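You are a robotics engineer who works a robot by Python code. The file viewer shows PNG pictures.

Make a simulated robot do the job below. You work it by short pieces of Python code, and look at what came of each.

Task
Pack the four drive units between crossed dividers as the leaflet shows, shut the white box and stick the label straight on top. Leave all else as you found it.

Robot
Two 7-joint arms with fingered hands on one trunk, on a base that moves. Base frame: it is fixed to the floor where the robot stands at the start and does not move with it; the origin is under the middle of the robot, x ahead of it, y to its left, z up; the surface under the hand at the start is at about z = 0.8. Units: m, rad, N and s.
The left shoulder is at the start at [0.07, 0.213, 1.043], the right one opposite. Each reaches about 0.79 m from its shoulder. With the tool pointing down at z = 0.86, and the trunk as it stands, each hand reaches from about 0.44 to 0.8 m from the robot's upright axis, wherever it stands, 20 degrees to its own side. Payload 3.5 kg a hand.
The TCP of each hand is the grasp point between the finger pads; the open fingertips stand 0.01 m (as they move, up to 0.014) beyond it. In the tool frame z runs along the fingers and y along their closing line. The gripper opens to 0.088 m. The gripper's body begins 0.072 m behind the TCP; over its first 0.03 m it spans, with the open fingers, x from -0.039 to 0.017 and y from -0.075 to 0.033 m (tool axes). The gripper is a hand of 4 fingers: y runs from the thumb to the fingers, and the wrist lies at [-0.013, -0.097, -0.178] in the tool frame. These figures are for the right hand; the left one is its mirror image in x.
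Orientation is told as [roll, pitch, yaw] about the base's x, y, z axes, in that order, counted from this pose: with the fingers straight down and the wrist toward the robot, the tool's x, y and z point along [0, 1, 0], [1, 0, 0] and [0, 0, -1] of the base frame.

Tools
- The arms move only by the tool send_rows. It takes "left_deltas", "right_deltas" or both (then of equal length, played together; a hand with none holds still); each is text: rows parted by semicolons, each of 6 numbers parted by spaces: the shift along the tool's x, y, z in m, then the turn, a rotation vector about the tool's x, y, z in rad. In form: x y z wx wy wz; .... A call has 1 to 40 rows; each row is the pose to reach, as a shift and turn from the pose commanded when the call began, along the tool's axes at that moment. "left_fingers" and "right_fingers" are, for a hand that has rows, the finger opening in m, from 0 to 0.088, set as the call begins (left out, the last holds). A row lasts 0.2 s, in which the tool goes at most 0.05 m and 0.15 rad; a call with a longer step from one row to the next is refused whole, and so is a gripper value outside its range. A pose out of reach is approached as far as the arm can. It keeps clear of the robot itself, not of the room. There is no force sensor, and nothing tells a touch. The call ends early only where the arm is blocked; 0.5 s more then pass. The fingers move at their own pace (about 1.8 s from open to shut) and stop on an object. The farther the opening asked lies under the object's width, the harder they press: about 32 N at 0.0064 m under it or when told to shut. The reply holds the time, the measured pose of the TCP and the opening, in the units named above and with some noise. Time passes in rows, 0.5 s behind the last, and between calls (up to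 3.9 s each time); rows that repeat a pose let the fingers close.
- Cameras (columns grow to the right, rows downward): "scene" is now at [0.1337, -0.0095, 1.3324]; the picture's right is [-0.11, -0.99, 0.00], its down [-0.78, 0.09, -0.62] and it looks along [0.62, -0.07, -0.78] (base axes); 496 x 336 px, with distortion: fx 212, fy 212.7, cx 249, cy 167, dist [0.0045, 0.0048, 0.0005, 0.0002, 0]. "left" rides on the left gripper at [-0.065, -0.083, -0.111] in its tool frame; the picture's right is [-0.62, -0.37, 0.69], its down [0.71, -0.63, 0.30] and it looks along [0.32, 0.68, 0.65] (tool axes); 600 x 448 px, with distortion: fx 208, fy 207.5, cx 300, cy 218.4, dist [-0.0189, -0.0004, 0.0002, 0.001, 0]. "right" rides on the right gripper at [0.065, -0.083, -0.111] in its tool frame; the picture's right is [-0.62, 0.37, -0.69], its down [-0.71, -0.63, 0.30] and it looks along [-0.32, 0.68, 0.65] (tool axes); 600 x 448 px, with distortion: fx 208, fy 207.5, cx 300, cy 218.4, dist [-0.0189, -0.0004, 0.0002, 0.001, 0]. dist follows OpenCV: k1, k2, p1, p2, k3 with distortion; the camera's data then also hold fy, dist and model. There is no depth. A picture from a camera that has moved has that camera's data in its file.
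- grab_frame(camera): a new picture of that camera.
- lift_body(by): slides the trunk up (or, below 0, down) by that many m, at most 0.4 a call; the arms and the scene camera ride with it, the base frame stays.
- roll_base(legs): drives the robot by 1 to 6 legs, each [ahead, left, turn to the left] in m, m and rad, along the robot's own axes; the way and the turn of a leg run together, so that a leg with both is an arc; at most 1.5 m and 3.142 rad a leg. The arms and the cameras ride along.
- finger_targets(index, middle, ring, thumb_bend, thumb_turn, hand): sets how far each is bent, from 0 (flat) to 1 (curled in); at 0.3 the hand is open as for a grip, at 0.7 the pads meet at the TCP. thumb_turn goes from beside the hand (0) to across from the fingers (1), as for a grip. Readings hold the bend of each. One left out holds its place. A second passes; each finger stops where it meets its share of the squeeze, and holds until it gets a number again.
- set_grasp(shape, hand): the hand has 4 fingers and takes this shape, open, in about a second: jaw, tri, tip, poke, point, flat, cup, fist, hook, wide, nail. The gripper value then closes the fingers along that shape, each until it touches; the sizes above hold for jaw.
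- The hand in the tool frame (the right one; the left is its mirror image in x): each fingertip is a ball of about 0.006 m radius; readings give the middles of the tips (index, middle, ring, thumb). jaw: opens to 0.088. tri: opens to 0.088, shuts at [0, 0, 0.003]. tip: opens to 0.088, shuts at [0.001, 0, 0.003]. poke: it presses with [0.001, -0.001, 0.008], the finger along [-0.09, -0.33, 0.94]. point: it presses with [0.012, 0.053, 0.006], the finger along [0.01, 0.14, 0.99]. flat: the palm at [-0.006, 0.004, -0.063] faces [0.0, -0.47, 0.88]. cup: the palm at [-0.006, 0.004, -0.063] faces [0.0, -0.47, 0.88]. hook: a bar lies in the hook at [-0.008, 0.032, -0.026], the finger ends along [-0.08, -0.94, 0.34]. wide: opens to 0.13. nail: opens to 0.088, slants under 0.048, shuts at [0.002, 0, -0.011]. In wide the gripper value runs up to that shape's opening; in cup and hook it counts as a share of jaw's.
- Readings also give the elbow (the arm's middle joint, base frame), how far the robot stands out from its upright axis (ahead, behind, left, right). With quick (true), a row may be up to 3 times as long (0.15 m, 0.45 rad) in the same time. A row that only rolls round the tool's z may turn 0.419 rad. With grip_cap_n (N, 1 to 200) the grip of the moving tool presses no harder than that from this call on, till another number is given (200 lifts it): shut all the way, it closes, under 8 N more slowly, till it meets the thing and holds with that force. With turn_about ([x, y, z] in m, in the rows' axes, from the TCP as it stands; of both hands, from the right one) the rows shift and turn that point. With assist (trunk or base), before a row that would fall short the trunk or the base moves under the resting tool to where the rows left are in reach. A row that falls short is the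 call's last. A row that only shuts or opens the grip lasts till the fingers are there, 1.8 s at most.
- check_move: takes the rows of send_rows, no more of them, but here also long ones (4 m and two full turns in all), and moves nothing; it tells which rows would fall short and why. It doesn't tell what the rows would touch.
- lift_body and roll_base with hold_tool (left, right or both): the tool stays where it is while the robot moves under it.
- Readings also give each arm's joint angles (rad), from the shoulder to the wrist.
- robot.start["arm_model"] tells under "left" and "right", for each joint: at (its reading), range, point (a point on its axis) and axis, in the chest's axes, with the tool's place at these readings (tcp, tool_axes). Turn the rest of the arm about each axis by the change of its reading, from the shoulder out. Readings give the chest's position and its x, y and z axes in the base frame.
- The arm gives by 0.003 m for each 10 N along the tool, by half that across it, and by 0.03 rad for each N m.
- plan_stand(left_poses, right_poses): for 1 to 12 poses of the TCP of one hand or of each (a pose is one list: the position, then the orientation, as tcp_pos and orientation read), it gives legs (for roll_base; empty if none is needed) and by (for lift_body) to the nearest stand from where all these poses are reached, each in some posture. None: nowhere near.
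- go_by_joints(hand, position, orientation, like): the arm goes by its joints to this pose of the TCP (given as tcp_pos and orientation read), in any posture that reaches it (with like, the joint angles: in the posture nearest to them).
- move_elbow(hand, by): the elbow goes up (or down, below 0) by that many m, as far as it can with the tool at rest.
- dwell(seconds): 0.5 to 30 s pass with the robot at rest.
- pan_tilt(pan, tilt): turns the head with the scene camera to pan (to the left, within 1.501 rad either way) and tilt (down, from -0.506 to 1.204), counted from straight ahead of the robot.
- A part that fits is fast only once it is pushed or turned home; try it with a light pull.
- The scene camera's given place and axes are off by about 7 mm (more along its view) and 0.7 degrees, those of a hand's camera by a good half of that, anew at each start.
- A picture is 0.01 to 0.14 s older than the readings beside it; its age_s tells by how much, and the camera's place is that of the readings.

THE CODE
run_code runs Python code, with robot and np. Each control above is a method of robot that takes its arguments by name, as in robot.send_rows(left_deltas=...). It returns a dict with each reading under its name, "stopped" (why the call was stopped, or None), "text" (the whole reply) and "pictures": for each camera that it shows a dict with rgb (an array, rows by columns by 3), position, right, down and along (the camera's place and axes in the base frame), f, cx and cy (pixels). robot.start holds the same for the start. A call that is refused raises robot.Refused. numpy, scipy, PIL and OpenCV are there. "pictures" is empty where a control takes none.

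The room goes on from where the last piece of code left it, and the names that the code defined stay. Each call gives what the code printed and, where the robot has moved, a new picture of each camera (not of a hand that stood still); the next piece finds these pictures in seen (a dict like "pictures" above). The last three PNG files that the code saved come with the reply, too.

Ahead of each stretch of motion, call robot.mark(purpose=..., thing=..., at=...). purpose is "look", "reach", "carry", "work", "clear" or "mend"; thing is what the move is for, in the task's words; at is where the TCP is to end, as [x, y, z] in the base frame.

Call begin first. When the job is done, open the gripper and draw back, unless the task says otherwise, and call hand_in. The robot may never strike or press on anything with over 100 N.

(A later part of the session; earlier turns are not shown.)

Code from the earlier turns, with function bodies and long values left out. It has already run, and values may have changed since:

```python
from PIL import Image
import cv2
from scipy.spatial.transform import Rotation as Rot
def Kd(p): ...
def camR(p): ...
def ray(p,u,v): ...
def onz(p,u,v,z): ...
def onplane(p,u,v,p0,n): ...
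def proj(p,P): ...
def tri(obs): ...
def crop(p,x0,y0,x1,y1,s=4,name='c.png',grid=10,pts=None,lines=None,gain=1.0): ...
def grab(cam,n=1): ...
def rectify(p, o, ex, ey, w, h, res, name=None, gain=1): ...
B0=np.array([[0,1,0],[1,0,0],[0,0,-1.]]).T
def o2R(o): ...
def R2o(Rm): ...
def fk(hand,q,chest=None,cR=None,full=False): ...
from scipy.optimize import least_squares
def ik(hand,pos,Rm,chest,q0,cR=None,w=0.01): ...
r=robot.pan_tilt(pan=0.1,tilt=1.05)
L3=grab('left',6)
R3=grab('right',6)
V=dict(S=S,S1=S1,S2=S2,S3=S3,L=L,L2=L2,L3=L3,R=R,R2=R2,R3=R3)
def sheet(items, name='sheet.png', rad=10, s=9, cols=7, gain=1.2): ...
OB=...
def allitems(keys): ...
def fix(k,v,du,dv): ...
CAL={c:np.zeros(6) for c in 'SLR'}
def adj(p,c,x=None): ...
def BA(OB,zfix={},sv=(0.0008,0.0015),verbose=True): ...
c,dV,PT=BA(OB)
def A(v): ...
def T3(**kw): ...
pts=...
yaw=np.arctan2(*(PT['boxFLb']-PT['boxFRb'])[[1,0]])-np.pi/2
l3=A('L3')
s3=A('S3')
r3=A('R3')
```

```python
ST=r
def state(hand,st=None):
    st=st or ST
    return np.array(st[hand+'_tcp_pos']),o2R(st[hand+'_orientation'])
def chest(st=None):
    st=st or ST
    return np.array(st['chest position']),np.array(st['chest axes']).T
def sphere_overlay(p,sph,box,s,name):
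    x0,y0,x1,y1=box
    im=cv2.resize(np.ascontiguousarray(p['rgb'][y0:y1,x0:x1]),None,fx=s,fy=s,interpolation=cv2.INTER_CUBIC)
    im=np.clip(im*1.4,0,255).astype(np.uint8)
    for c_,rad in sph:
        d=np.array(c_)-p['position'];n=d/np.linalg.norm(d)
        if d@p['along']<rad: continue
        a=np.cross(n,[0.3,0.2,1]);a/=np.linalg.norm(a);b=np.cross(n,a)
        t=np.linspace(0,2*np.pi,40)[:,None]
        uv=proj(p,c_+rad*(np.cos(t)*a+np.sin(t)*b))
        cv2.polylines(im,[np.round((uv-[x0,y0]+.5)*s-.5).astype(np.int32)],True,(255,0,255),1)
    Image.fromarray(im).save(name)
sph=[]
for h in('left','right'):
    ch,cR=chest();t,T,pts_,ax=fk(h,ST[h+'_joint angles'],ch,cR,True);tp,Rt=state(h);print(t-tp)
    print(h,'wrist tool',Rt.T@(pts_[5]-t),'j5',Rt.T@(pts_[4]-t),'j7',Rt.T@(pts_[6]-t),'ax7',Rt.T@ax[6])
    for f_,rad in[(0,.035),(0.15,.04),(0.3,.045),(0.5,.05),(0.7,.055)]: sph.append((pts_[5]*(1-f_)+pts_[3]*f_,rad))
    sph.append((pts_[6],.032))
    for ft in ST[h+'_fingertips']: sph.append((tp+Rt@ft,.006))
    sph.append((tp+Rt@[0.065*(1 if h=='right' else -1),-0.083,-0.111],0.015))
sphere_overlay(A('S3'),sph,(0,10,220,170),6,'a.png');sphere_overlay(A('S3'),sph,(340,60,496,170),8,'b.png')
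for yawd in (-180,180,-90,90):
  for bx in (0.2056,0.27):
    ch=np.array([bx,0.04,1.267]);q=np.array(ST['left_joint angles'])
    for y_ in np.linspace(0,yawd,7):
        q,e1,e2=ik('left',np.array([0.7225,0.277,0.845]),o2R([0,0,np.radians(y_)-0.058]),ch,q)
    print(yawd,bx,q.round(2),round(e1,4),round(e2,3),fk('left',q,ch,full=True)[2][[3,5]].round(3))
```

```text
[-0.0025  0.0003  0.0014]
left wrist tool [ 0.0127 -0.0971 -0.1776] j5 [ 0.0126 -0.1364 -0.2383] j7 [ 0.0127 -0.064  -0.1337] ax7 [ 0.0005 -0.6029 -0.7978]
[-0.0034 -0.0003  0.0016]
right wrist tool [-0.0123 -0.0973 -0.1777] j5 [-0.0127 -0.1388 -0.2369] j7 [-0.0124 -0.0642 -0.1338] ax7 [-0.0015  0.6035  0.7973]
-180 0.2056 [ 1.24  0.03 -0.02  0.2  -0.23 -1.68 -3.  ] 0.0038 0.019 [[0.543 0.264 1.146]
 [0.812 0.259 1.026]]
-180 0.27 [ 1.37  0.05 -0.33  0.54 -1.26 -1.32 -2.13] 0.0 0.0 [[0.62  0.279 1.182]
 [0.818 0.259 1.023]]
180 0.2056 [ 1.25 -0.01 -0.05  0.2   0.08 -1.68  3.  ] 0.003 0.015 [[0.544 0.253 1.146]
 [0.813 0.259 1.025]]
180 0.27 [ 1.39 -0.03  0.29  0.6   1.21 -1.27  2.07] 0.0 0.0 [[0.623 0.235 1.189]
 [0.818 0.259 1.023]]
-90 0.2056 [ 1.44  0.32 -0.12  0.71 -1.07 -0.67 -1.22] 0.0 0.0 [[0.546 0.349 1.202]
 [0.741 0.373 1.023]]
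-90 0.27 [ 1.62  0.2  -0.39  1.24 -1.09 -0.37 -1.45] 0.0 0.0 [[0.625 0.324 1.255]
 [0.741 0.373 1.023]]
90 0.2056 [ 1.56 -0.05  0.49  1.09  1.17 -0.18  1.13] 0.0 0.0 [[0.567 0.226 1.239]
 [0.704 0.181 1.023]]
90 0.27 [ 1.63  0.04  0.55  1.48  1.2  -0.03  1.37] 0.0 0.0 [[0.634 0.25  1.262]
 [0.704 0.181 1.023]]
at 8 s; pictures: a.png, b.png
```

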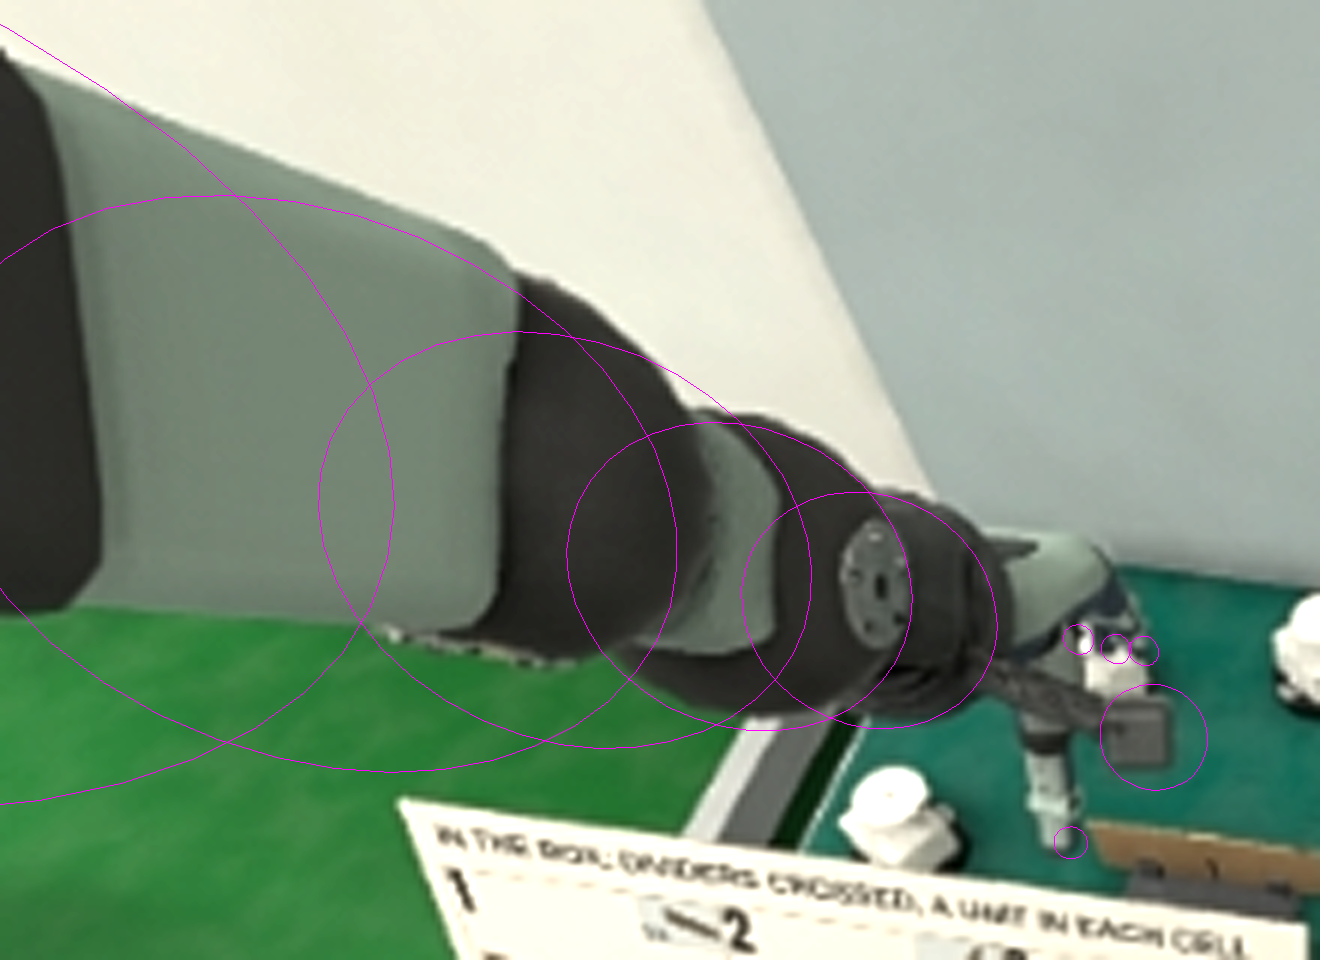

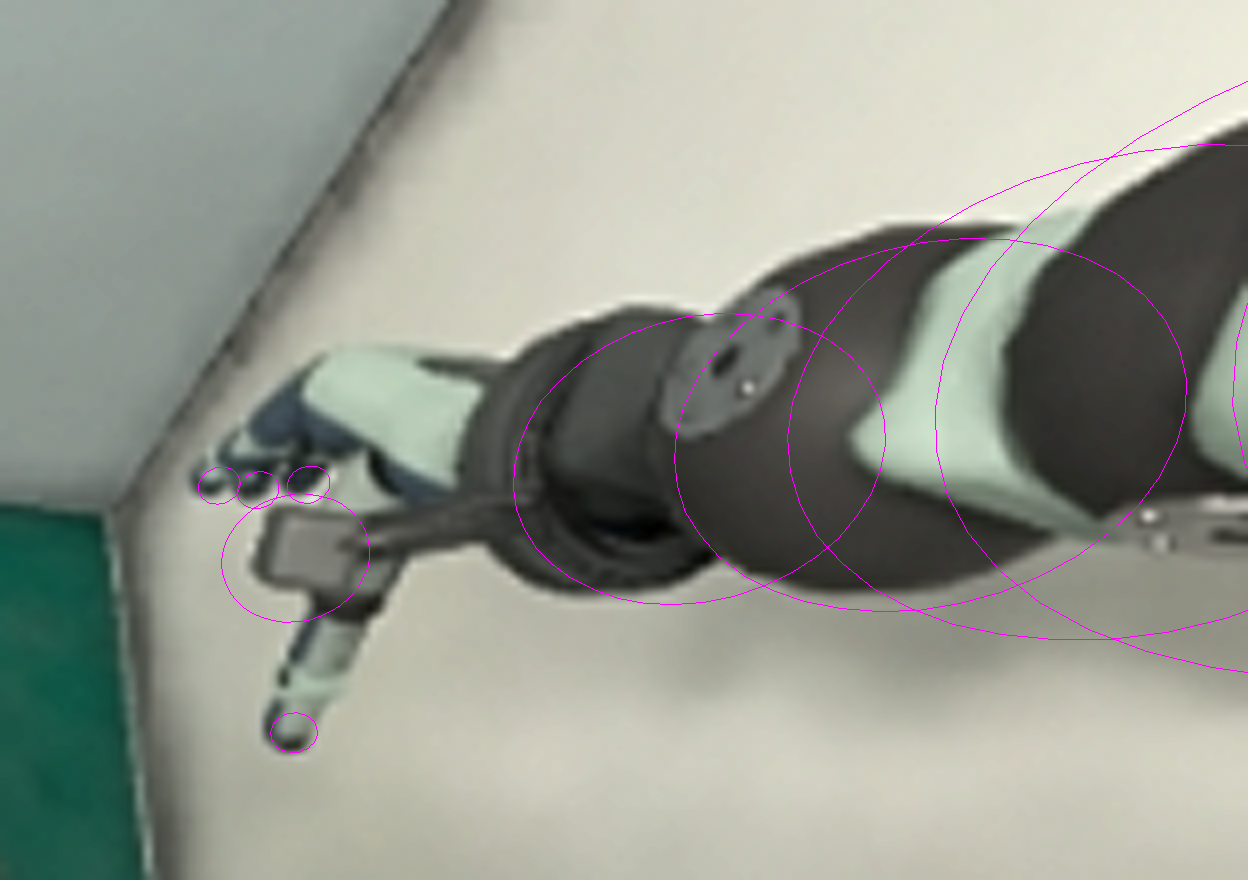

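```python
def tipsph(h,st=None):
    st=st or ST;tp,Rt=state(h,st);return [(tp+Rt@np.array(ft),.006) for ft in st[h+'_fingertips']]
sphere_overlay(adj(V['L3'],'L'),tipsph('left'),(240,185,370,355),7,'a.png')
sphere_overlay(adj(V['R3'],'R'),tipsph('right'),(225,180,355,350),7,'b.png')
for h,v in(('left','L3'),('right','R3')):
    tp,Rt=state(h);print(Rt.T@(V[v]['position']-tp),(Rt.T@camR(V[v])).T)
    print(proj(adj(V[v],v[0]),[s_[0] for s_ in tipsph(h)]),proj(V[v],[s_[0] for s_ in tipsph(h)]))
print(dV)
```

```text
[-0.0639 -0.0822 -0.1114] [[-0.621  -0.3702  0.6908]
 [ 0.7139 -0.631   0.3037]
 [ 0.3236  0.6817  0.6561]]
[[288.1433 212.9595]
 [280.5841 222.704 ]
 [267.8534 232.9738]
 [340.8171 326.5872]] [[291.5717 212.1369]
 [284.0207 221.8711]
 [271.377  232.1304]
 [345.486  324.2568]]
[ 0.0653 -0.0826 -0.1122] [[-0.6204  0.3678 -0.6927]
 [-0.7143 -0.6296  0.3055]
 [-0.3238  0.6843  0.6533]]
[[307.498  209.7215]
 [315.6789 220.6512]
 [328.4136 230.2826]
 [251.6129 321.4871]] [[308.0824 212.9175]
 [316.1172 223.6312]
 [328.6848 233.1286]
 [253.8888 324.6627]]
{'L': array([ 0.0003,  0.0001, -0.0002,  0.0002,  0.0003,  0.0003]), 'L2': array([ 0.0003, -0.0001,  0.0005, -0.0005,  0.001 , -0.0012]), 'L3': array([-0.0004,  0.    , -0.0003,  0.0005, -0.0009,  0.0005]), 'R': array([ 0.0008,  0.0001,  0.0005,  0.0004,  0.0005, -0.0008]), 'R2': array([-0.0005,  0.0005, -0.    , -0.0008, -0.0008,  0.0003]), 'R3': array([-0.0002, -0.0004, -0.0004,  0.0005, -0.0001,  0.0005]), 'S': array([-0.0003,  0.0007, -0.0002, -0.0014, -0.0001,  0.0003]), 'S1': array([ 0.0002, -0.0006,  0.0001,  0.0006,  0.    ,  0.0003]), 'S2': array([ 0.0002, -0.0003,  0.0001,  0.0006,  0.0009,  0.0001]), 'S3': array([-0.0001,  0.0002,  0.    ,  0.0001, -0.0005, -0.0007])}
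at 8 s; pictures: a.png, b.png
```

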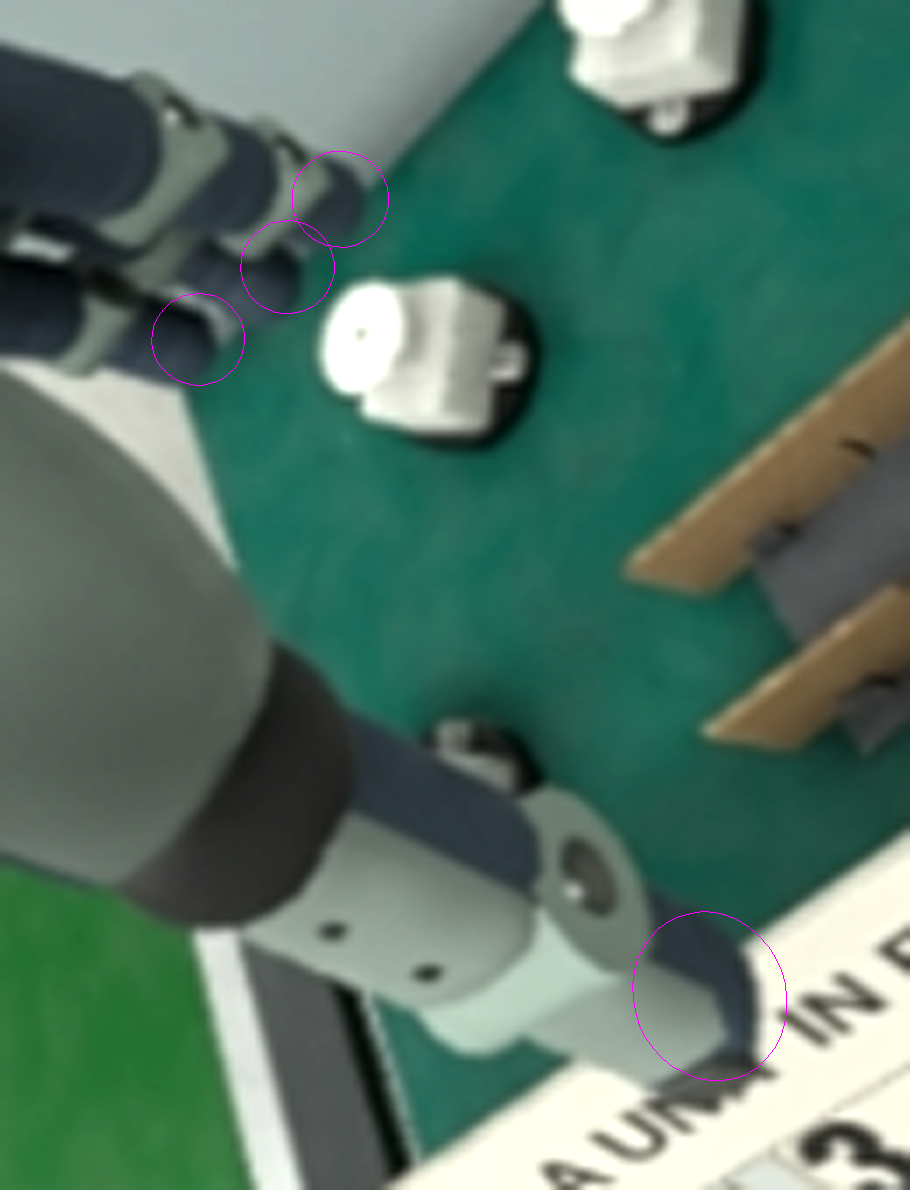

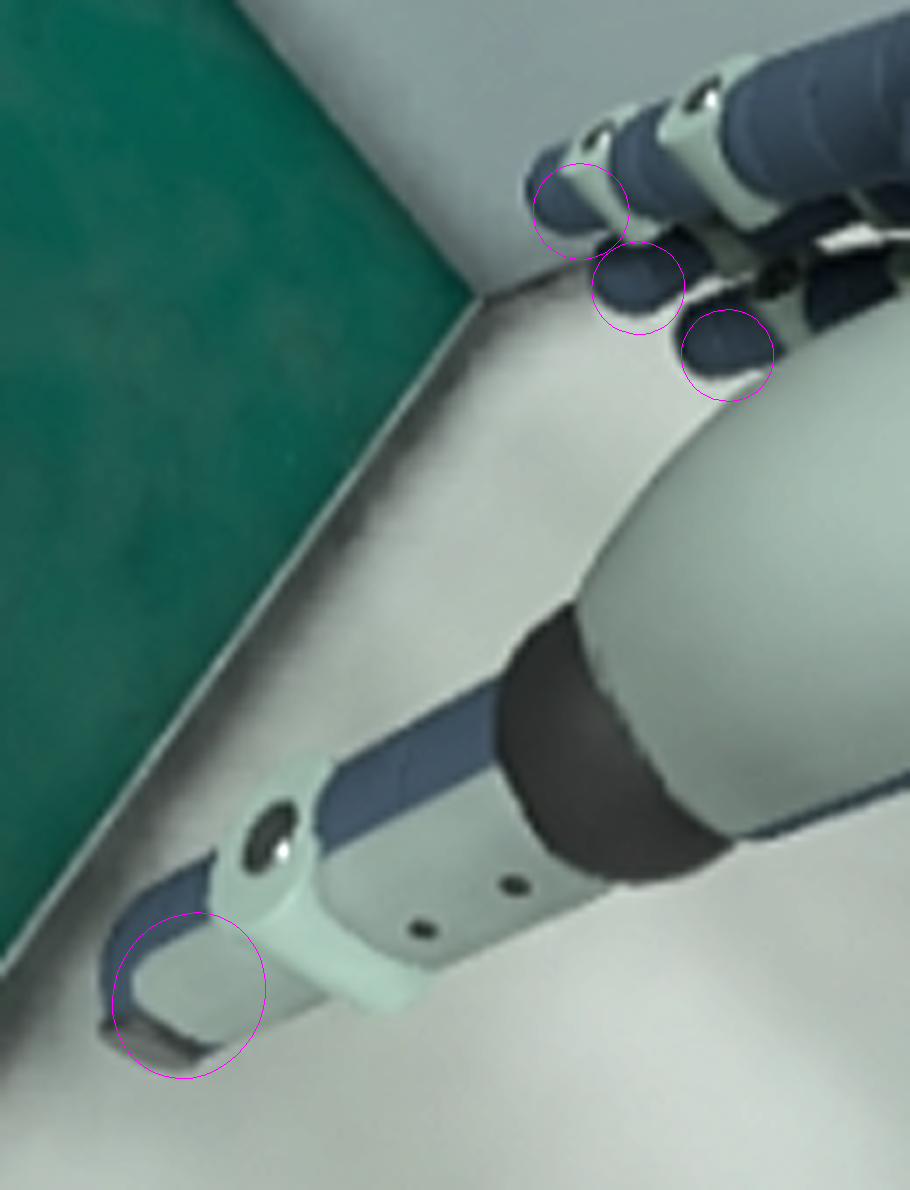

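```python
def orth(M): U,_,Vt=np.linalg.svd(M);return U@Vt
MR=orth(np.array([[-0.6207,0.369,-0.6917],[-0.7141,-0.6303,0.3046],[-0.3237,0.683,0.6547]]).T)
Mx=np.diag([-1,1,1.]);ML=Mx@MR@Mx
MOUNT={'L':dict(position=np.array([-0.0647,-0.0826,-0.1117]),right=ML[:,0],down=ML[:,1],along=ML[:,2]),'R':dict(position=np.array([0.0647,-0.0826,-0.1117]),right=MR[:,0],down=MR[:,1],along=MR[:,2])}
for k in MOUNT: MOUNT[k].update({a:V[k][a] for a in('f','fy','cx','cy','dist')})
nomR=np.array([[0.0047,0.049,0.0017],[-0.0087,0.05,0.0033],[-0.0233,0.0503,-0.0003],[0,-0.05,0.0008]])
TIPS={'R':(nomR,np.array([(306.3,206.7),(315.3,218.3),(327.3,227.5),(249.5,320.5)])),'L':(nomR*[-1,1,1],np.array([(285.3,213.2),(276.3,223.5),(263.8,234),(336.5,326.5)]))}
KNOWN=[('S3',tipsph('left')[3][0],(175.5,148.5))]+[('S3',s_[0],uv) for s_,uv in zip(tipsph('right'),[(365.3,119.8),(371.3,120.6),(377.5,119.6),(375.5,151.3)])]
def BA(OB,zfix={},sv=(0.0008,0.0015),verbose=True,show=None):
    keys=list(OB);views=sorted({v for k in keys for v in OB[k]})
    X0=np.array([tri([(adj(V[v],v[0]),*uv) for v,uv in OB[k].items()])[0] for k in keys])
    x0=np.r_[CAL['S'],CAL['L'],CAL['R'],np.zeros(6*len(views)),X0.ravel()]
    def unpack(x):
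        c={k:x[6*i:6*i+6] for i,k in enumerate('SLR')}
        d={v:x[18+6*i:24+6*i] for i,v in enumerate(views)}
        return c,d,x[18+6*len(views):].reshape(-1,3)
    idx={v:[i for i,k in enumerate(keys) if v in OB[k]] for v in views}
    uvs={v:np.array([OB[keys[i]][v] for i in idx[v]]) for v in views}
    def f(x):
        c,d,X=unpack(x);res=[]
        for v in views:
            res.append((proj(adj(V[v],v[0],c[v[0]]+d[v]),X[idx[v]])-uvs[v]).ravel()/0.4)
            res.append(d[v]/np.repeat(sv,3))
        res.append(c['S']/np.array([.005,.005,.008,.009,.009,.009]))
        for k in 'LR':
            res.append(c[k]/np.array([.003,.003,.004,.005,.005,.005]))
            res.append(((proj(adj(MOUNT[k],k,c[k]),TIPS[k][0])-TIPS[k][1])/np.array([[1],[1],[1],[2]])).ravel())
        for v,P_,uv in KNOWN: res.append((proj(adj(V[v],v[0],c[v[0]]+d[v]),P_)[0]-uv)/0.7)
        for k,(z,s) in zfix.items(): res.append([(X[keys.index(k)][2]-z)/s])
        return np.concatenate(res)
    s=least_squares(f,x0,loss='soft_l1',f_scale=2.,x_scale=0.003)
    c,d,X=unpack(s.x)
    cov=np.linalg.inv(s.jac.T@s.jac);sd=np.sqrt(np.diag(cov))
    if verbose:
        for i,k in enumerate('SLR'): print(k,c[k],'+-',sd[6*i:6*i+6])
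        for k in 'LR': print(k,(proj(adj(MOUNT[k],k,c[k]),TIPS[k][0])-TIPS[k][1]).round(1).tolist())
        print([(proj(adj(V[v],v[0],c[v[0]]+d[v]),P_)[0]-uv).round(1).tolist() for v,P_,uv in KNOWN])
        for i,k in enumerate(keys):
            if show is None or k in show: print(k,X[i],{v:tuple((proj(adj(V[v],v[0],c[v[0]]+d[v]),X[i])[0]-OB[k][v]).round(1).tolist()) for v in OB[k]})
    return c,d,dict(zip(keys,X))
OB.update(dict(
 FLto=dict(L=(400,127.3),L2=(450.7,212)),FRto=dict(L2=(584.3,108),R2=(82,220),R=(74,96.5)),
 BRto=dict(L2=(467.5,76.3),R2=(189.3,163),R=(257.5,67.5)),BLto=dict(L=(318.7,80.3),L2=(383.8,158.5),L3=(495.5,199)),
 dAbr=dict(L3=(411,248),S=(170,137),R2=(60,20)),dBbr=dict(L3=(392.3,227),S3=(221.3,158.5),S=(172.5,125.3)),dAtr=dict(L3=(401.7,241.3),S=(166,125.7))))
c,dV,PT=BA(OB);CAL.update(c)
```

```text
S [ 0.0054  0.0023  0.0006 -0.0011  0.0124 -0.0019] +- [0.0017 0.0015 0.0012 0.0024 0.0025 0.0017]
L [ 0.0044 -0.0009  0.0012  0.0023  0.0079 -0.005 ] +- [0.0007 0.0007 0.0012 0.0026 0.0028 0.0018]
R [ 0.0027  0.0044  0.0033 -0.     -0.0063 -0.0021] +- [0.0008 0.0007 0.0013 0.0031 0.0034 0.0022]
L [[-0.4, 0.3], [0.6, 0.5], [0.7, -0.1], [-0.7, 1.1]]
R [[0.4, 0.2], [-0.3, -0.5], [0.4, 0.4], [0.2, -1.5]]
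[[1.2, 0.7], [0.9, -0.1], [-0.2, -0.3], [-0.1, 0.0], [-0.0, -0.6]]
leafTR [0.6    0.1451 1.0646] {'S': (-0.2, -0.1), 'S1': (0.3, -0.4), 'S2': (-0.1, -0.0), 'S3': (0.1, 0.6), 'L': (0.2, -0.1), 'L2': (-0.2, 0.1), 'L3': (-0.0, 0.1)}
leafBR [0.4496 0.1546 0.8027] {'S': (0.1, -0.0), 'S1': (-0.4, 0.2), 'S2': (0.1, 0.1), 'S3': (-0.1, -0.3), 'L': (-0.1, -0.0), 'L2': (0.2, -0.0)}
leafTL [0.623  0.5642 1.0672] {'S1': (-0.1, -0.1), 'S3': (0.0, 0.2), 'L3': (-0.0, -0.1)}
leafft [0.6413 0.1436 0.802 ] {'S': (0.2, 0.0), 'S1': (0.1, -0.1), 'S2': (0.3, -0.7), 'S3': (-0.2, 0.1), 'L': (-0.1, -0.1), 'L2': (0.2, 0.8), 'R2': (0.0, 0.0)}
tabFR [ 0.4044 -0.3462  0.7956] {'S': (0.2, 0.3), 'S3': (-0.1, 0.2), 'R': (0.2, 0.0), 'R2': (-0.3, -0.3)}
wingLt [0.6671 0.1025 1.0147] {'S': (-0.1, 0.4), 'S2': (0.3, -0.1), 'S3': (0.3, -0.2), 'L': (-0.1, -0.2), 'L2': (0.1, 0.3), 'L3': (-0.2, 0.2), 'S1': (0.3, 0.4)}
wingRt [ 0.6499 -0.1943  1.0141] {'S': (0.2, -0.1), 'S2': (-0.2, -0.2), 'S3': (-0.4, -0.4), 'R2': (0.3, 0.3), 'R3': (-0.2, 0.0)}
u2dot [0.971  0.2198 0.8628] {'S': (0.0, -0.0), 'S1': (-0.0, 0.1), 'S2': (-0.1, -0.0), 'S3': (-0.2, -0.2), 'L2': (0.1, -0.1), 'L3': (0.1, 0.1)}
u3dot [0.9371 0.0331 0.8626] {'S2': (0.3, 0.0), 'S3': (-0.1, 0.0), 'L2': (0.1, -0.0), 'L3': (-0.2, -0.0), 'R3': (-0.1, 0.0)}
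u1dot [0.941  0.3915 0.8637] {'S2': (0.1, 0.2), 'L3': (-0.1, -0.0)}
labTL [0.8104 0.0027 0.8754] {'L3': (0.1, 0.1), 'R3': (0.1, -0.1)}
labTR [ 0.8359 -0.0697  0.8767] {'L3': (0.2, 0.2), 'R3': (0.2, -0.2)}
boxFLb [0.4909 0.0622 0.796 ] {'S': (-0.1, -0.1), 'S2': (-0.5, 0.2), 'L': (0.4, 0.0), 'L2': (-0.4, -0.2), 'S1': (0.0, -0.3)}
boxFRb [ 0.4782 -0.1328  0.7975] {'S': (-0.6, 0.1), 'S2': (-0.0, 0.3), 'R': (-0.1, 0.0), 'R2': (0.2, 0.1), 'L2': (-0.2, -0.3)}
boardTL [1.0817 0.549  1.3213] {'S2': (0.0, 0.1), 'L2': (0.1, 0.4), 'L3': (-0.1, -0.3)}
signBL [1.0611 0.2614 1.2417] {'S1': (-0.4, -0.1), 'S2': (0.2, 0.0), 'L2': (0.1, -0.2), 'L3': (0.0, 0.0)}
signTL [1.06   0.2614 1.3005] {'S1': (-0.0, 0.3), 'S2': (0.1, -0.1), 'L2': (0.1, -0.3), 'L3': (-0.2, 0.2)}
signBR [ 1.0394 -0.099   1.2409] {'S1': (0.1, 0.1), 'S2': (-0.2, -0.0), 'S3': (0.1, -0.0)}
FLto [0.4891 0.0643 0.8707] {'L': (-0.0, 0.0), 'L2': (0.1, -0.1)}
FRto [ 0.4776 -0.1339  0.8708] {'L2': (-0.1, -0.2), 'R2': (-0.5, 0.0), 'R': (0.1, 0.0)}
BRto [ 0.6548 -0.144   0.8707] {'L2': (0.2, 0.0), 'R2': (0.3, -0.2), 'R': (-0.2, 0.0)}
BLto [0.6642 0.0551 0.8739] {'L': (-0.2, 0.5), 'L2': (-0.1, 0.1), 'L3': (0.4, -0.6)}
dAbr [0.7155 0.1934 0.8018] {'L3': (-0.1, -0.2), 'S': (0.0, -0.1), 'R2': (-0.2, 0.1)}
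dBbr [0.7743 0.1895 0.8052] {'L3': (-0.0, 0.0), 'S3': (-0.0, 0.0), 'S': (0.1, -0.0)}
dAtr [0.7171 0.1929 0.852 ] {'L3': (-0.0, 0.0), 'S': (0.0, -0.0)}
at 8 s; pictures: none, as the robot has not moved
```

```python
l3=A('L3');s3=A('S3');r3=A('R3')
print('u3 body top near corners')
print(T3(L3=(386,146.5),R3=(137.5,85.3)),T3(L3=(399.5,132),R3=(152,106)))
print('bottom',T3(L3=(389.7,154),R3=(134.5,97)),T3(L3=(405.7,141),R3=(148.5,115)))
print('lug',T3(L3=(403,130.5),R3=(164.7,116.5)))
ZT=0.797
def unit_lines(cx,cy,yaw,P,z0=None):
    z0=ZT if z0 is None else z0
    c_,s_=np.cos(yaw),np.sin(yaw)
    W=lambda a:np.array([[cx+x*c_-y*s_,cy+x*s_+y*c_,z0+z] for x,y,z in a])
    t=np.linspace(0,2*np.pi,41);Ls=[]
    for z in (0,P['hb']): Ls.append(W([(P['rb']*np.cos(a),np.clip(P['rb']*np.sin(a),-P['fb'],P['fb']),z) for a in t]))
    a,b=P['a'],P['b'];o=P.get('ob',0)
    for z in (P['hb'],P['ht']): Ls.append(W([(o+a,b,z),(o-a,b,z),(o-a,-b,z),(o+a,-b,z),(o+a,b,z)]))
    for x in(o-a,o+a):
        for y in(-b,b): Ls.append(W([(x,y,P['hb']),(x,y,P['ht'])]))
    Ls.append(W([(P['od']+P['rd']*np.cos(a),P['rd']*np.sin(a),P['hd']) for a in t]))
    for sx in(1,-1): Ls.append(W([(sx*P['rl']+0.005*np.cos(a),0.005*np.sin(a),P['hb']+0.004) for a in t]))
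    return Ls
UP=dict(rb=0.037,fb=0.034,hb=0.011,a=0.022,b=0.027,ht=0.044,od=0.008,rd=0.0235,hd=0.0657,rl=0.031)
def upose(dot,yaw): return dot[0]-UP['od']*np.cos(yaw),dot[1]-UP['od']*np.sin(yaw),yaw
u3=upose(PT['u3dot'],-1.6);u2=upose(PT['u2dot'],-0.75);u1=upose(PT['u1dot'],0.3)
crop(r3,50,0,190,135,8,'c.png',5,lines=unit_lines(*u3,UP)+unit_lines(*u2,UP))
crop(l3,275,105,420,260,8,'a.png',5,lines=unit_lines(*u3,UP)+unit_lines(*u2,UP)+unit_lines(*u1,UP))
```

```text
u3 body top near corners
(array([0.9143, 0.0649, 0.845 ]), [0.0009, 0.0009]) (array([0.9098, 0.0241, 0.8448]), [0.0024, 0.0024])
bottom (array([0.9176, 0.0674, 0.8102]), [0.0005, 0.0005]) (array([0.9079, 0.0251, 0.8135]), [0.0008, 0.0008])
lug (array([0.9305, 0.0092, 0.82  ]), [0.0004, 0.0004])
at 8 s; pictures: c.png, a.png
```

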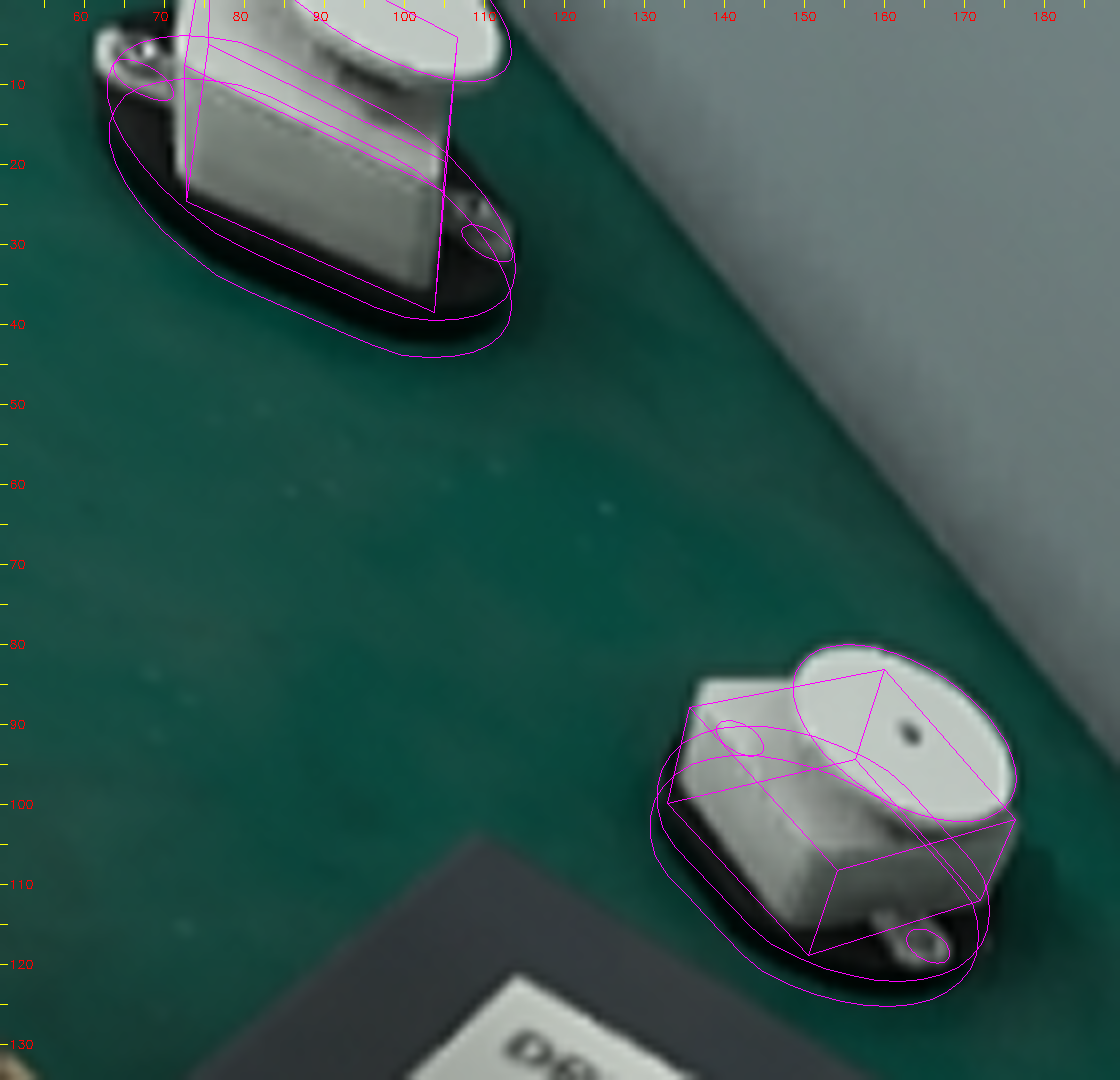

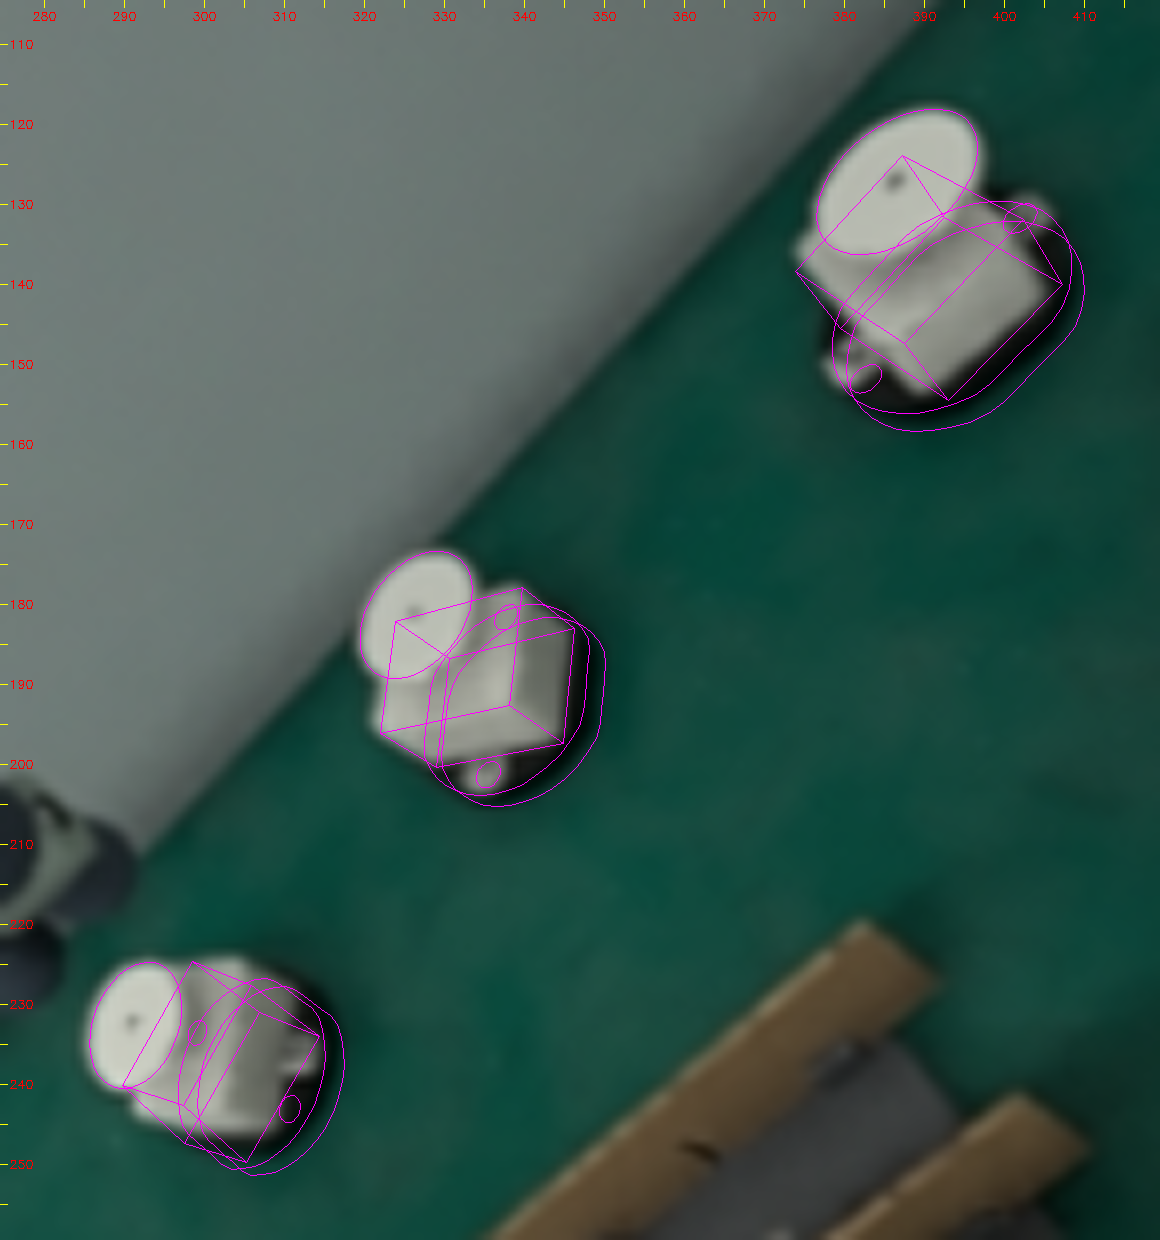

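```python
from scipy.interpolate import PchipInterpolator
from scipy.spatial.transform import Slerp
BY=-0.0575; BC=np.array([0.572,-0.0398,ZT])
def Rz(a): return Rot.from_euler('z',a).as_matrix()
def bw(x,y,z): return BC+Rz(BY)@np.array([x,y,z])   # box frame -> base (z above table)
def obox(c,Rm,h): return (np.array(c,float),np.array(Rm),np.array(h,float))
def make_env():
    E={}
    ex=PT['leafTL']-PT['leafTR'];Wd=np.linalg.norm(ex);ex/=Wd;ey=PT['leafTR']-PT['leafBR'];ey-=ex*(ey@ex);Hh=np.linalg.norm(ey);ey/=Hh
    E['leaflet']=obox(PT['leafTR']+ex*Wd/2-ey*Hh/2,np.c_[ex,ey,np.cross(ex,ey)],[Wd/2+.002,Hh/2+.002,0.003])
    Rb=Rz(BY)
    E['table']=obox([0.745,0.11,ZT-0.02],Rz(-0.057),[0.315,0.48,0.02])
    E['back']=obox([1.055+0.02,0.11,1.0],Rz(-0.057),[0.02,0.48,0.33])
    E['wall']=obox([0.5,-0.365-0.05,1.0],Rz(-0.03),[1.0,0.05,1.0])
    E['bfront']=obox(bw(-0.0872,0,0.037),Rb,[0.0015,0.099,0.037])
    E['bback']=obox(bw(0.0872,0,0.037),Rb,[0.0015,0.099,0.037])
    E['bleft']=obox(bw(0,0.0943,0.037),Rb,[0.0885,0.005,0.037])
    E['bright']=obox(bw(0,-0.0943,0.037),Rb,[0.0885,0.005,0.037])
    E['lid']=obox(bw(0.0872,0,0.074+0.119),Rb,[0.0015,0.087,0.119])
    E['wings']=obox(bw(0.0872,0,0.074+0.082),Rb,[0.0015,0.149,0.082])
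    E['disp']=obox([0.79,-0.05,0.835],Rz(0.33),[0.06,0.06,0.04])
    return E
ENV=make_env()
def sdist(P,b):
    c_,Rm,h=b;q=np.abs((P-c_)@Rm)-h
    return np.linalg.norm(np.maximum(q,0),axis=-1)+np.minimum(q.max(-1),0)
def seg(a,b,ra,rb,n): return [(np.array(a)*(1-t)+np.array(b)*t,ra*(1-t)+rb*t) for t in np.linspace(0,1,n)]
def hand_sph(hand,gap):
    g=gap/2+0.006;k=gap/0.088;sp=[]
    for x in (0.005,-0.009,-0.023):
        pip=[x,0.028+0.025*k,-0.026]
        sp+=seg([x,g,0.002],pip,0.006,0.008,4)+seg(pip,[x*1.15,0.023,-0.062],0.008,0.010,4)
    ip=[0,-0.018-0.031*k,-0.016];mp=[0,-0.03-0.012*k,-0.045]
    sp+=seg([0,-g,0.002],ip,0.0065,0.008,3)+seg(ip,mp,0.008,0.010,4)+seg(mp,[0,-0.03,-0.075],0.011,0.016,4)
    for x in(0.0,-0.022): sp+=seg([x,0.014,-0.072],[x*0.6-0.005,-0.04,-0.10],0.017,0.024,4)
    sp+=seg([-0.0125,-0.052,-0.118],[-0.0125,-0.0972,-0.1777],0.033,0.037,4)
    sp+=seg([0.01,-0.075,-0.125],[0.066,-0.087,-0.116],0.008,0.008,4)+[(np.array([0.067,-0.087,-0.116]),0.015)]
    C=np.array([s_[0] for s_ in sp]);rad=np.array([s_[1] for s_ in sp])
    if hand=='left': C=C*[-1,1,1]
    return C,rad
def arm_sph(hand,pos,Rm,q,ch,gap):
    C,rad=hand_sph(hand,gap);C=pos+C@Rm.T
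    _,_,p_,_=fk(hand,q,ch,full=True)
    sp=seg(p_[5],p_[5]*.5+p_[3]*.5,0.037,0.044,6)+seg(p_[5]*.5+p_[3]*.5,p_[3],0.044,0.056,6)+seg(p_[3],p_[1],0.056,0.06,8)
    return np.vstack([C,[s_[0] for s_ in sp]]),np.r_[rad,[s_[1] for s_ in sp]]
def clear(C,rad,env=None,skip=()):
    env=env or ENV;out={}
    for k,b in env.items():
        if k in skip: continue
        d=sdist(C,b)-rad;i=d.argmin();out[k]=(round(float(d[i]),3),int(i))
    return dict(sorted(out.items(),key=lambda kv:kv[1][0])[:3])
def TR_(yaw,pitch=0,roll=0):
    # yaw about z, then tilts about the tool's own x (pitch) and y (roll)
    return Rz(yaw)@B0@Rot.from_rotvec([pitch,0,0]).as_matrix()@Rot.from_rotvec([0,roll,0]).as_matrix()
def reach(hand,pos,yaw,pitch,roll,ch,gap=0.03,q=None):
    q=np.array(ST[hand+'_joint angles']) if q is None else q
    for t in np.linspace(0,1,5): q,e1,e2=ik(hand,np.array(pos),TR_(yaw*t,pitch*t,roll*t),ch,q)
    C,rad=arm_sph(hand,np.array(pos),TR_(yaw,pitch,roll),q,ch,gap)
    return q.round(2),round(float(e1),4),round(float(e2),3),fk(hand,q,ch,full=True)[2][3].round(2),clear(C,rad,skip=('table',))
print('u4',onz(s3,147.7,142,0.863))
for ch in ([0.2056,0.04,1.267],[0.25,0.0,1.267],[0.25,0.0,1.2]):
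    ch=np.array(ch);print(ch)
    for nm,pos,y,p_,r_ in [('Apick',[0.722,0.274,0.84],-np.pi+BY,0,0),('Aplace',bw(0,0,0.04),-np.pi/2+BY,0,0),('Bpick',[0.782,0.27,0.84],BY,0,0),('Bplace',bw(0,0,0.04),BY,0,0),('Bplace2',bw(0,0.03,0.04),BY,0,0),
         ('u1',[0.935,0.39,0.838],-0.2,0,0),('u2',[0.965,0.225,0.838],-0.75+1.57,0,0),('u2b',[0.965,0.225,0.838],-0.75,0,0),('u3',[0.937,0.04,0.838],-0.2,0,0)]:
        print(' ',nm,*reach('left',pos,y,p_,r_,ch))
```

```text
u4 [0.7854 0.4769 0.863 ]
[0.2056 0.04   1.267 ]
  Apick [ 1.24  0.03 -0.02  0.2  -0.22 -1.67 -3.  ] 0.0045 0.023 [0.54 0.26 1.14] {'leaflet': (-0.006, 60), 'wings': (0.118, 57), 'lid': (0.171, 59)}
  Aplace [ 1.73 -0.31  0.24  1.59 -0.43  0.04 -1.28] 0.0 0.0 [0.55 0.16 1.28] {'leaflet': (0.025, 55), 'wings': (0.036, 52), 'lid': (0.037, 52)}
  Bpick [ 1.74  0.12  0.01  1.42 -0.09  0.32 -0.18] 0.0 0.0 [0.57 0.29 1.29] {'leaflet': (0.01, 55), 'wings': (0.092, 51), 'lid': (0.153, 51)}
  Bplace [ 1.47 -0.39  0.87  1.61  1.2   0.71  0.48] 0.0 0.0 [0.53 0.12 1.22] {'bback': (0.041, 3), 'bfront': (0.042, 31), 'lid': (0.042, 3)}
  Bplace2 [ 1.56 -0.39  0.76  1.73  1.11  0.69  0.58] 0.0 0.0 [0.54 0.12 1.24] {'bleft': (0.027, 21), 'bback': (0.041, 3), 'bfront': (0.042, 31)}
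  u1 [ 1.21  0.31  0.61  0.2   0.   -0.4  -0.83] 0.0377 0.115 [0.53 0.33 1.14] {'leaflet': (-0.01, 59), 'back': (0.088, 19), 'wings': (0.212, 60)}
  u2 [ 1.22 -0.18 -0.77  0.2   0.   -0.6   1.38] 0.0551 0.176 [0.54 0.22 1.15] {'leaflet': (-0.001, 60), 'back': (0.061, 3), 'wings': (0.066, 56)}
  u2b [ 1.23  0.11  0.71  0.2  -0.   -0.5  -1.24] 0.0587 0.195 [0.54 0.27 1.15] {'leaflet': (-0.001, 60), 'back': (0.046, 19), 'wings': (0.136, 57)}
  u3 [ 1.22 -0.31 -0.28  0.2  -0.   -0.29  0.25] 0.0453 0.115 [0.53 0.17 1.14] {'leaflet': (-0.008, 60), 'wings': (0.001, 56), 'lid': (0.04, 56)}
[0.25  0.    1.267]
  Apick [ 1.31  0.16 -0.14  0.4  -0.98 -1.52 -2.41] 0.0 0.0 [0.59 0.26 1.16] {'leaflet': (0.022, 61), 'wings': (0.125, 57), 'lid': (0.171, 60)}
  Aplace [ 1.78 -0.37  0.09  1.81 -0.61  0.23 -1.34] 0.0 0.0 [0.59 0.1  1.3 ] {'wings': (0.035, 53), 'lid': (0.036, 54), 'leaflet': (0.038, 54)}
  Bpick [ 1.78  0.23 -0.06  1.6  -0.2   0.44 -0.31] 0.0 0.0 [0.6  0.28 1.3 ] {'leaflet': (0.019, 54), 'wings': (0.092, 51), 'lid': (0.153, 51)}
  Bplace [ 1.45 -0.39  0.83  1.83  1.37  0.8   0.78] 0.0 0.0 [0.58 0.08 1.22] {'bback': (0.041, 3), 'bfront': (0.042, 31), 'lid': (0.042, 3)}
  Bplace2 [ 1.52 -0.39  0.73  1.93  1.29  0.8   0.86] 0.0 0.0 [0.58 0.08 1.23] {'bleft': (0.027, 21), 'bback': (0.041, 3), 'bfront': (0.042, 31)}
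  u1 [ 1.19  0.4   0.71  0.2  -0.   -0.49 -0.95] 0.018 0.061 [0.57 0.31 1.14] {'leaflet': (-0.001, 61), 'back': (0.088, 19), 'wings': (0.194, 62)}
  u2 [ 1.21 -0.14 -0.73  0.2   0.   -0.66  1.32] 0.0236 0.081 [0.59 0.19 1.14] {'leaflet': (0.011, 62), 'wings': (0.056, 59), 'back': (0.061, 3)}
  u2b [ 1.21  0.19  0.75  0.2  -0.   -0.61 -1.3 ] 0.0323 0.12 [0.59 0.25 1.15] {'leaflet': (0.012, 61), 'back': (0.046, 19), 'wings': (0.124, 60)}
  u3 [ 1.22 -0.26 -0.18  0.2  -0.   -0.37  0.13] 0.0068 0.02 [0.58 0.14 1.14] {'leaflet': (0.008, 61), 'wings': (0.013, 59), 'lid': (0.029, 59)}
[0.25 0.   1.2 ]
  Apick [ 1.55  0.12 -0.3   0.67 -1.23 -1.42 -2.23] 0.0 0.0 [0.61 0.26 1.17] {'leaflet': (0.031, 61), 'wings': (0.124, 59), 'lid': (0.166, 61)}
  Aplace [ 1.84  0.09  0.6   2.01 -0.05  0.13 -1.55] 0.0 0.0 [0.61 0.22 1.26] {'leaflet': (0.0, 55), 'wings': (0.034, 53), 'lid': (0.037, 52)}
  Bpick [ 2.01  0.26 -0.06  1.77 -0.15  0.38 -0.34] 0.0 0.0 [0.59 0.29 1.3 ] {'leaflet': (0.016, 54), 'wings': (0.092, 51), 'lid': (0.153, 51)}
  Bplace [ 1.67 -0.4   0.97  2.03  1.45  0.64  0.92] 0.0 0.0 [0.58 0.08 1.21] {'bback': (0.041, 3), 'bfront': (0.042, 31), 'lid': (0.042, 3)}
  Bplace2 [ 1.74 -0.39  0.88  2.13  1.37  0.66  0.98] 0.0 0.0 [0.58 0.08 1.23] {'bleft': (0.027, 21), 'bback': (0.041, 3), 'bfront': (0.042, 31)}
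  u1 [ 1.32  0.41  0.56  0.2  -0.02 -0.65 -0.83] 0.0016 0.006 [0.58 0.32 1.11] {'leaflet': (-0.024, 62), 'back': (0.088, 19), 'wings': (0.186, 63)}
  u2 [ 1.33 -0.14 -0.65  0.2   0.01 -0.8   1.21] 0.0071 0.028 [0.6  0.19 1.11] {'leaflet': (-0.016, 63), 'wings': (0.042, 60), 'back': (0.061, 3)}
  u2b [ 1.33  0.2   0.67  0.2  -0.   -0.75 -1.21] 0.0163 0.068 [0.6  0.25 1.11] {'leaflet': (-0.016, 62), 'back': (0.046, 19), 'wings': (0.116, 61)}
  u3 [ 1.57 -0.27 -0.    0.66  0.04 -0.27  0.05] 0.0 0.0 [0.6  0.13 1.17] {'lid': (0.027, 60), 'wings': (0.034, 59), 'leaflet': (0.04, 62)}
at 8 s; pictures: none, as the robot has not moved
```

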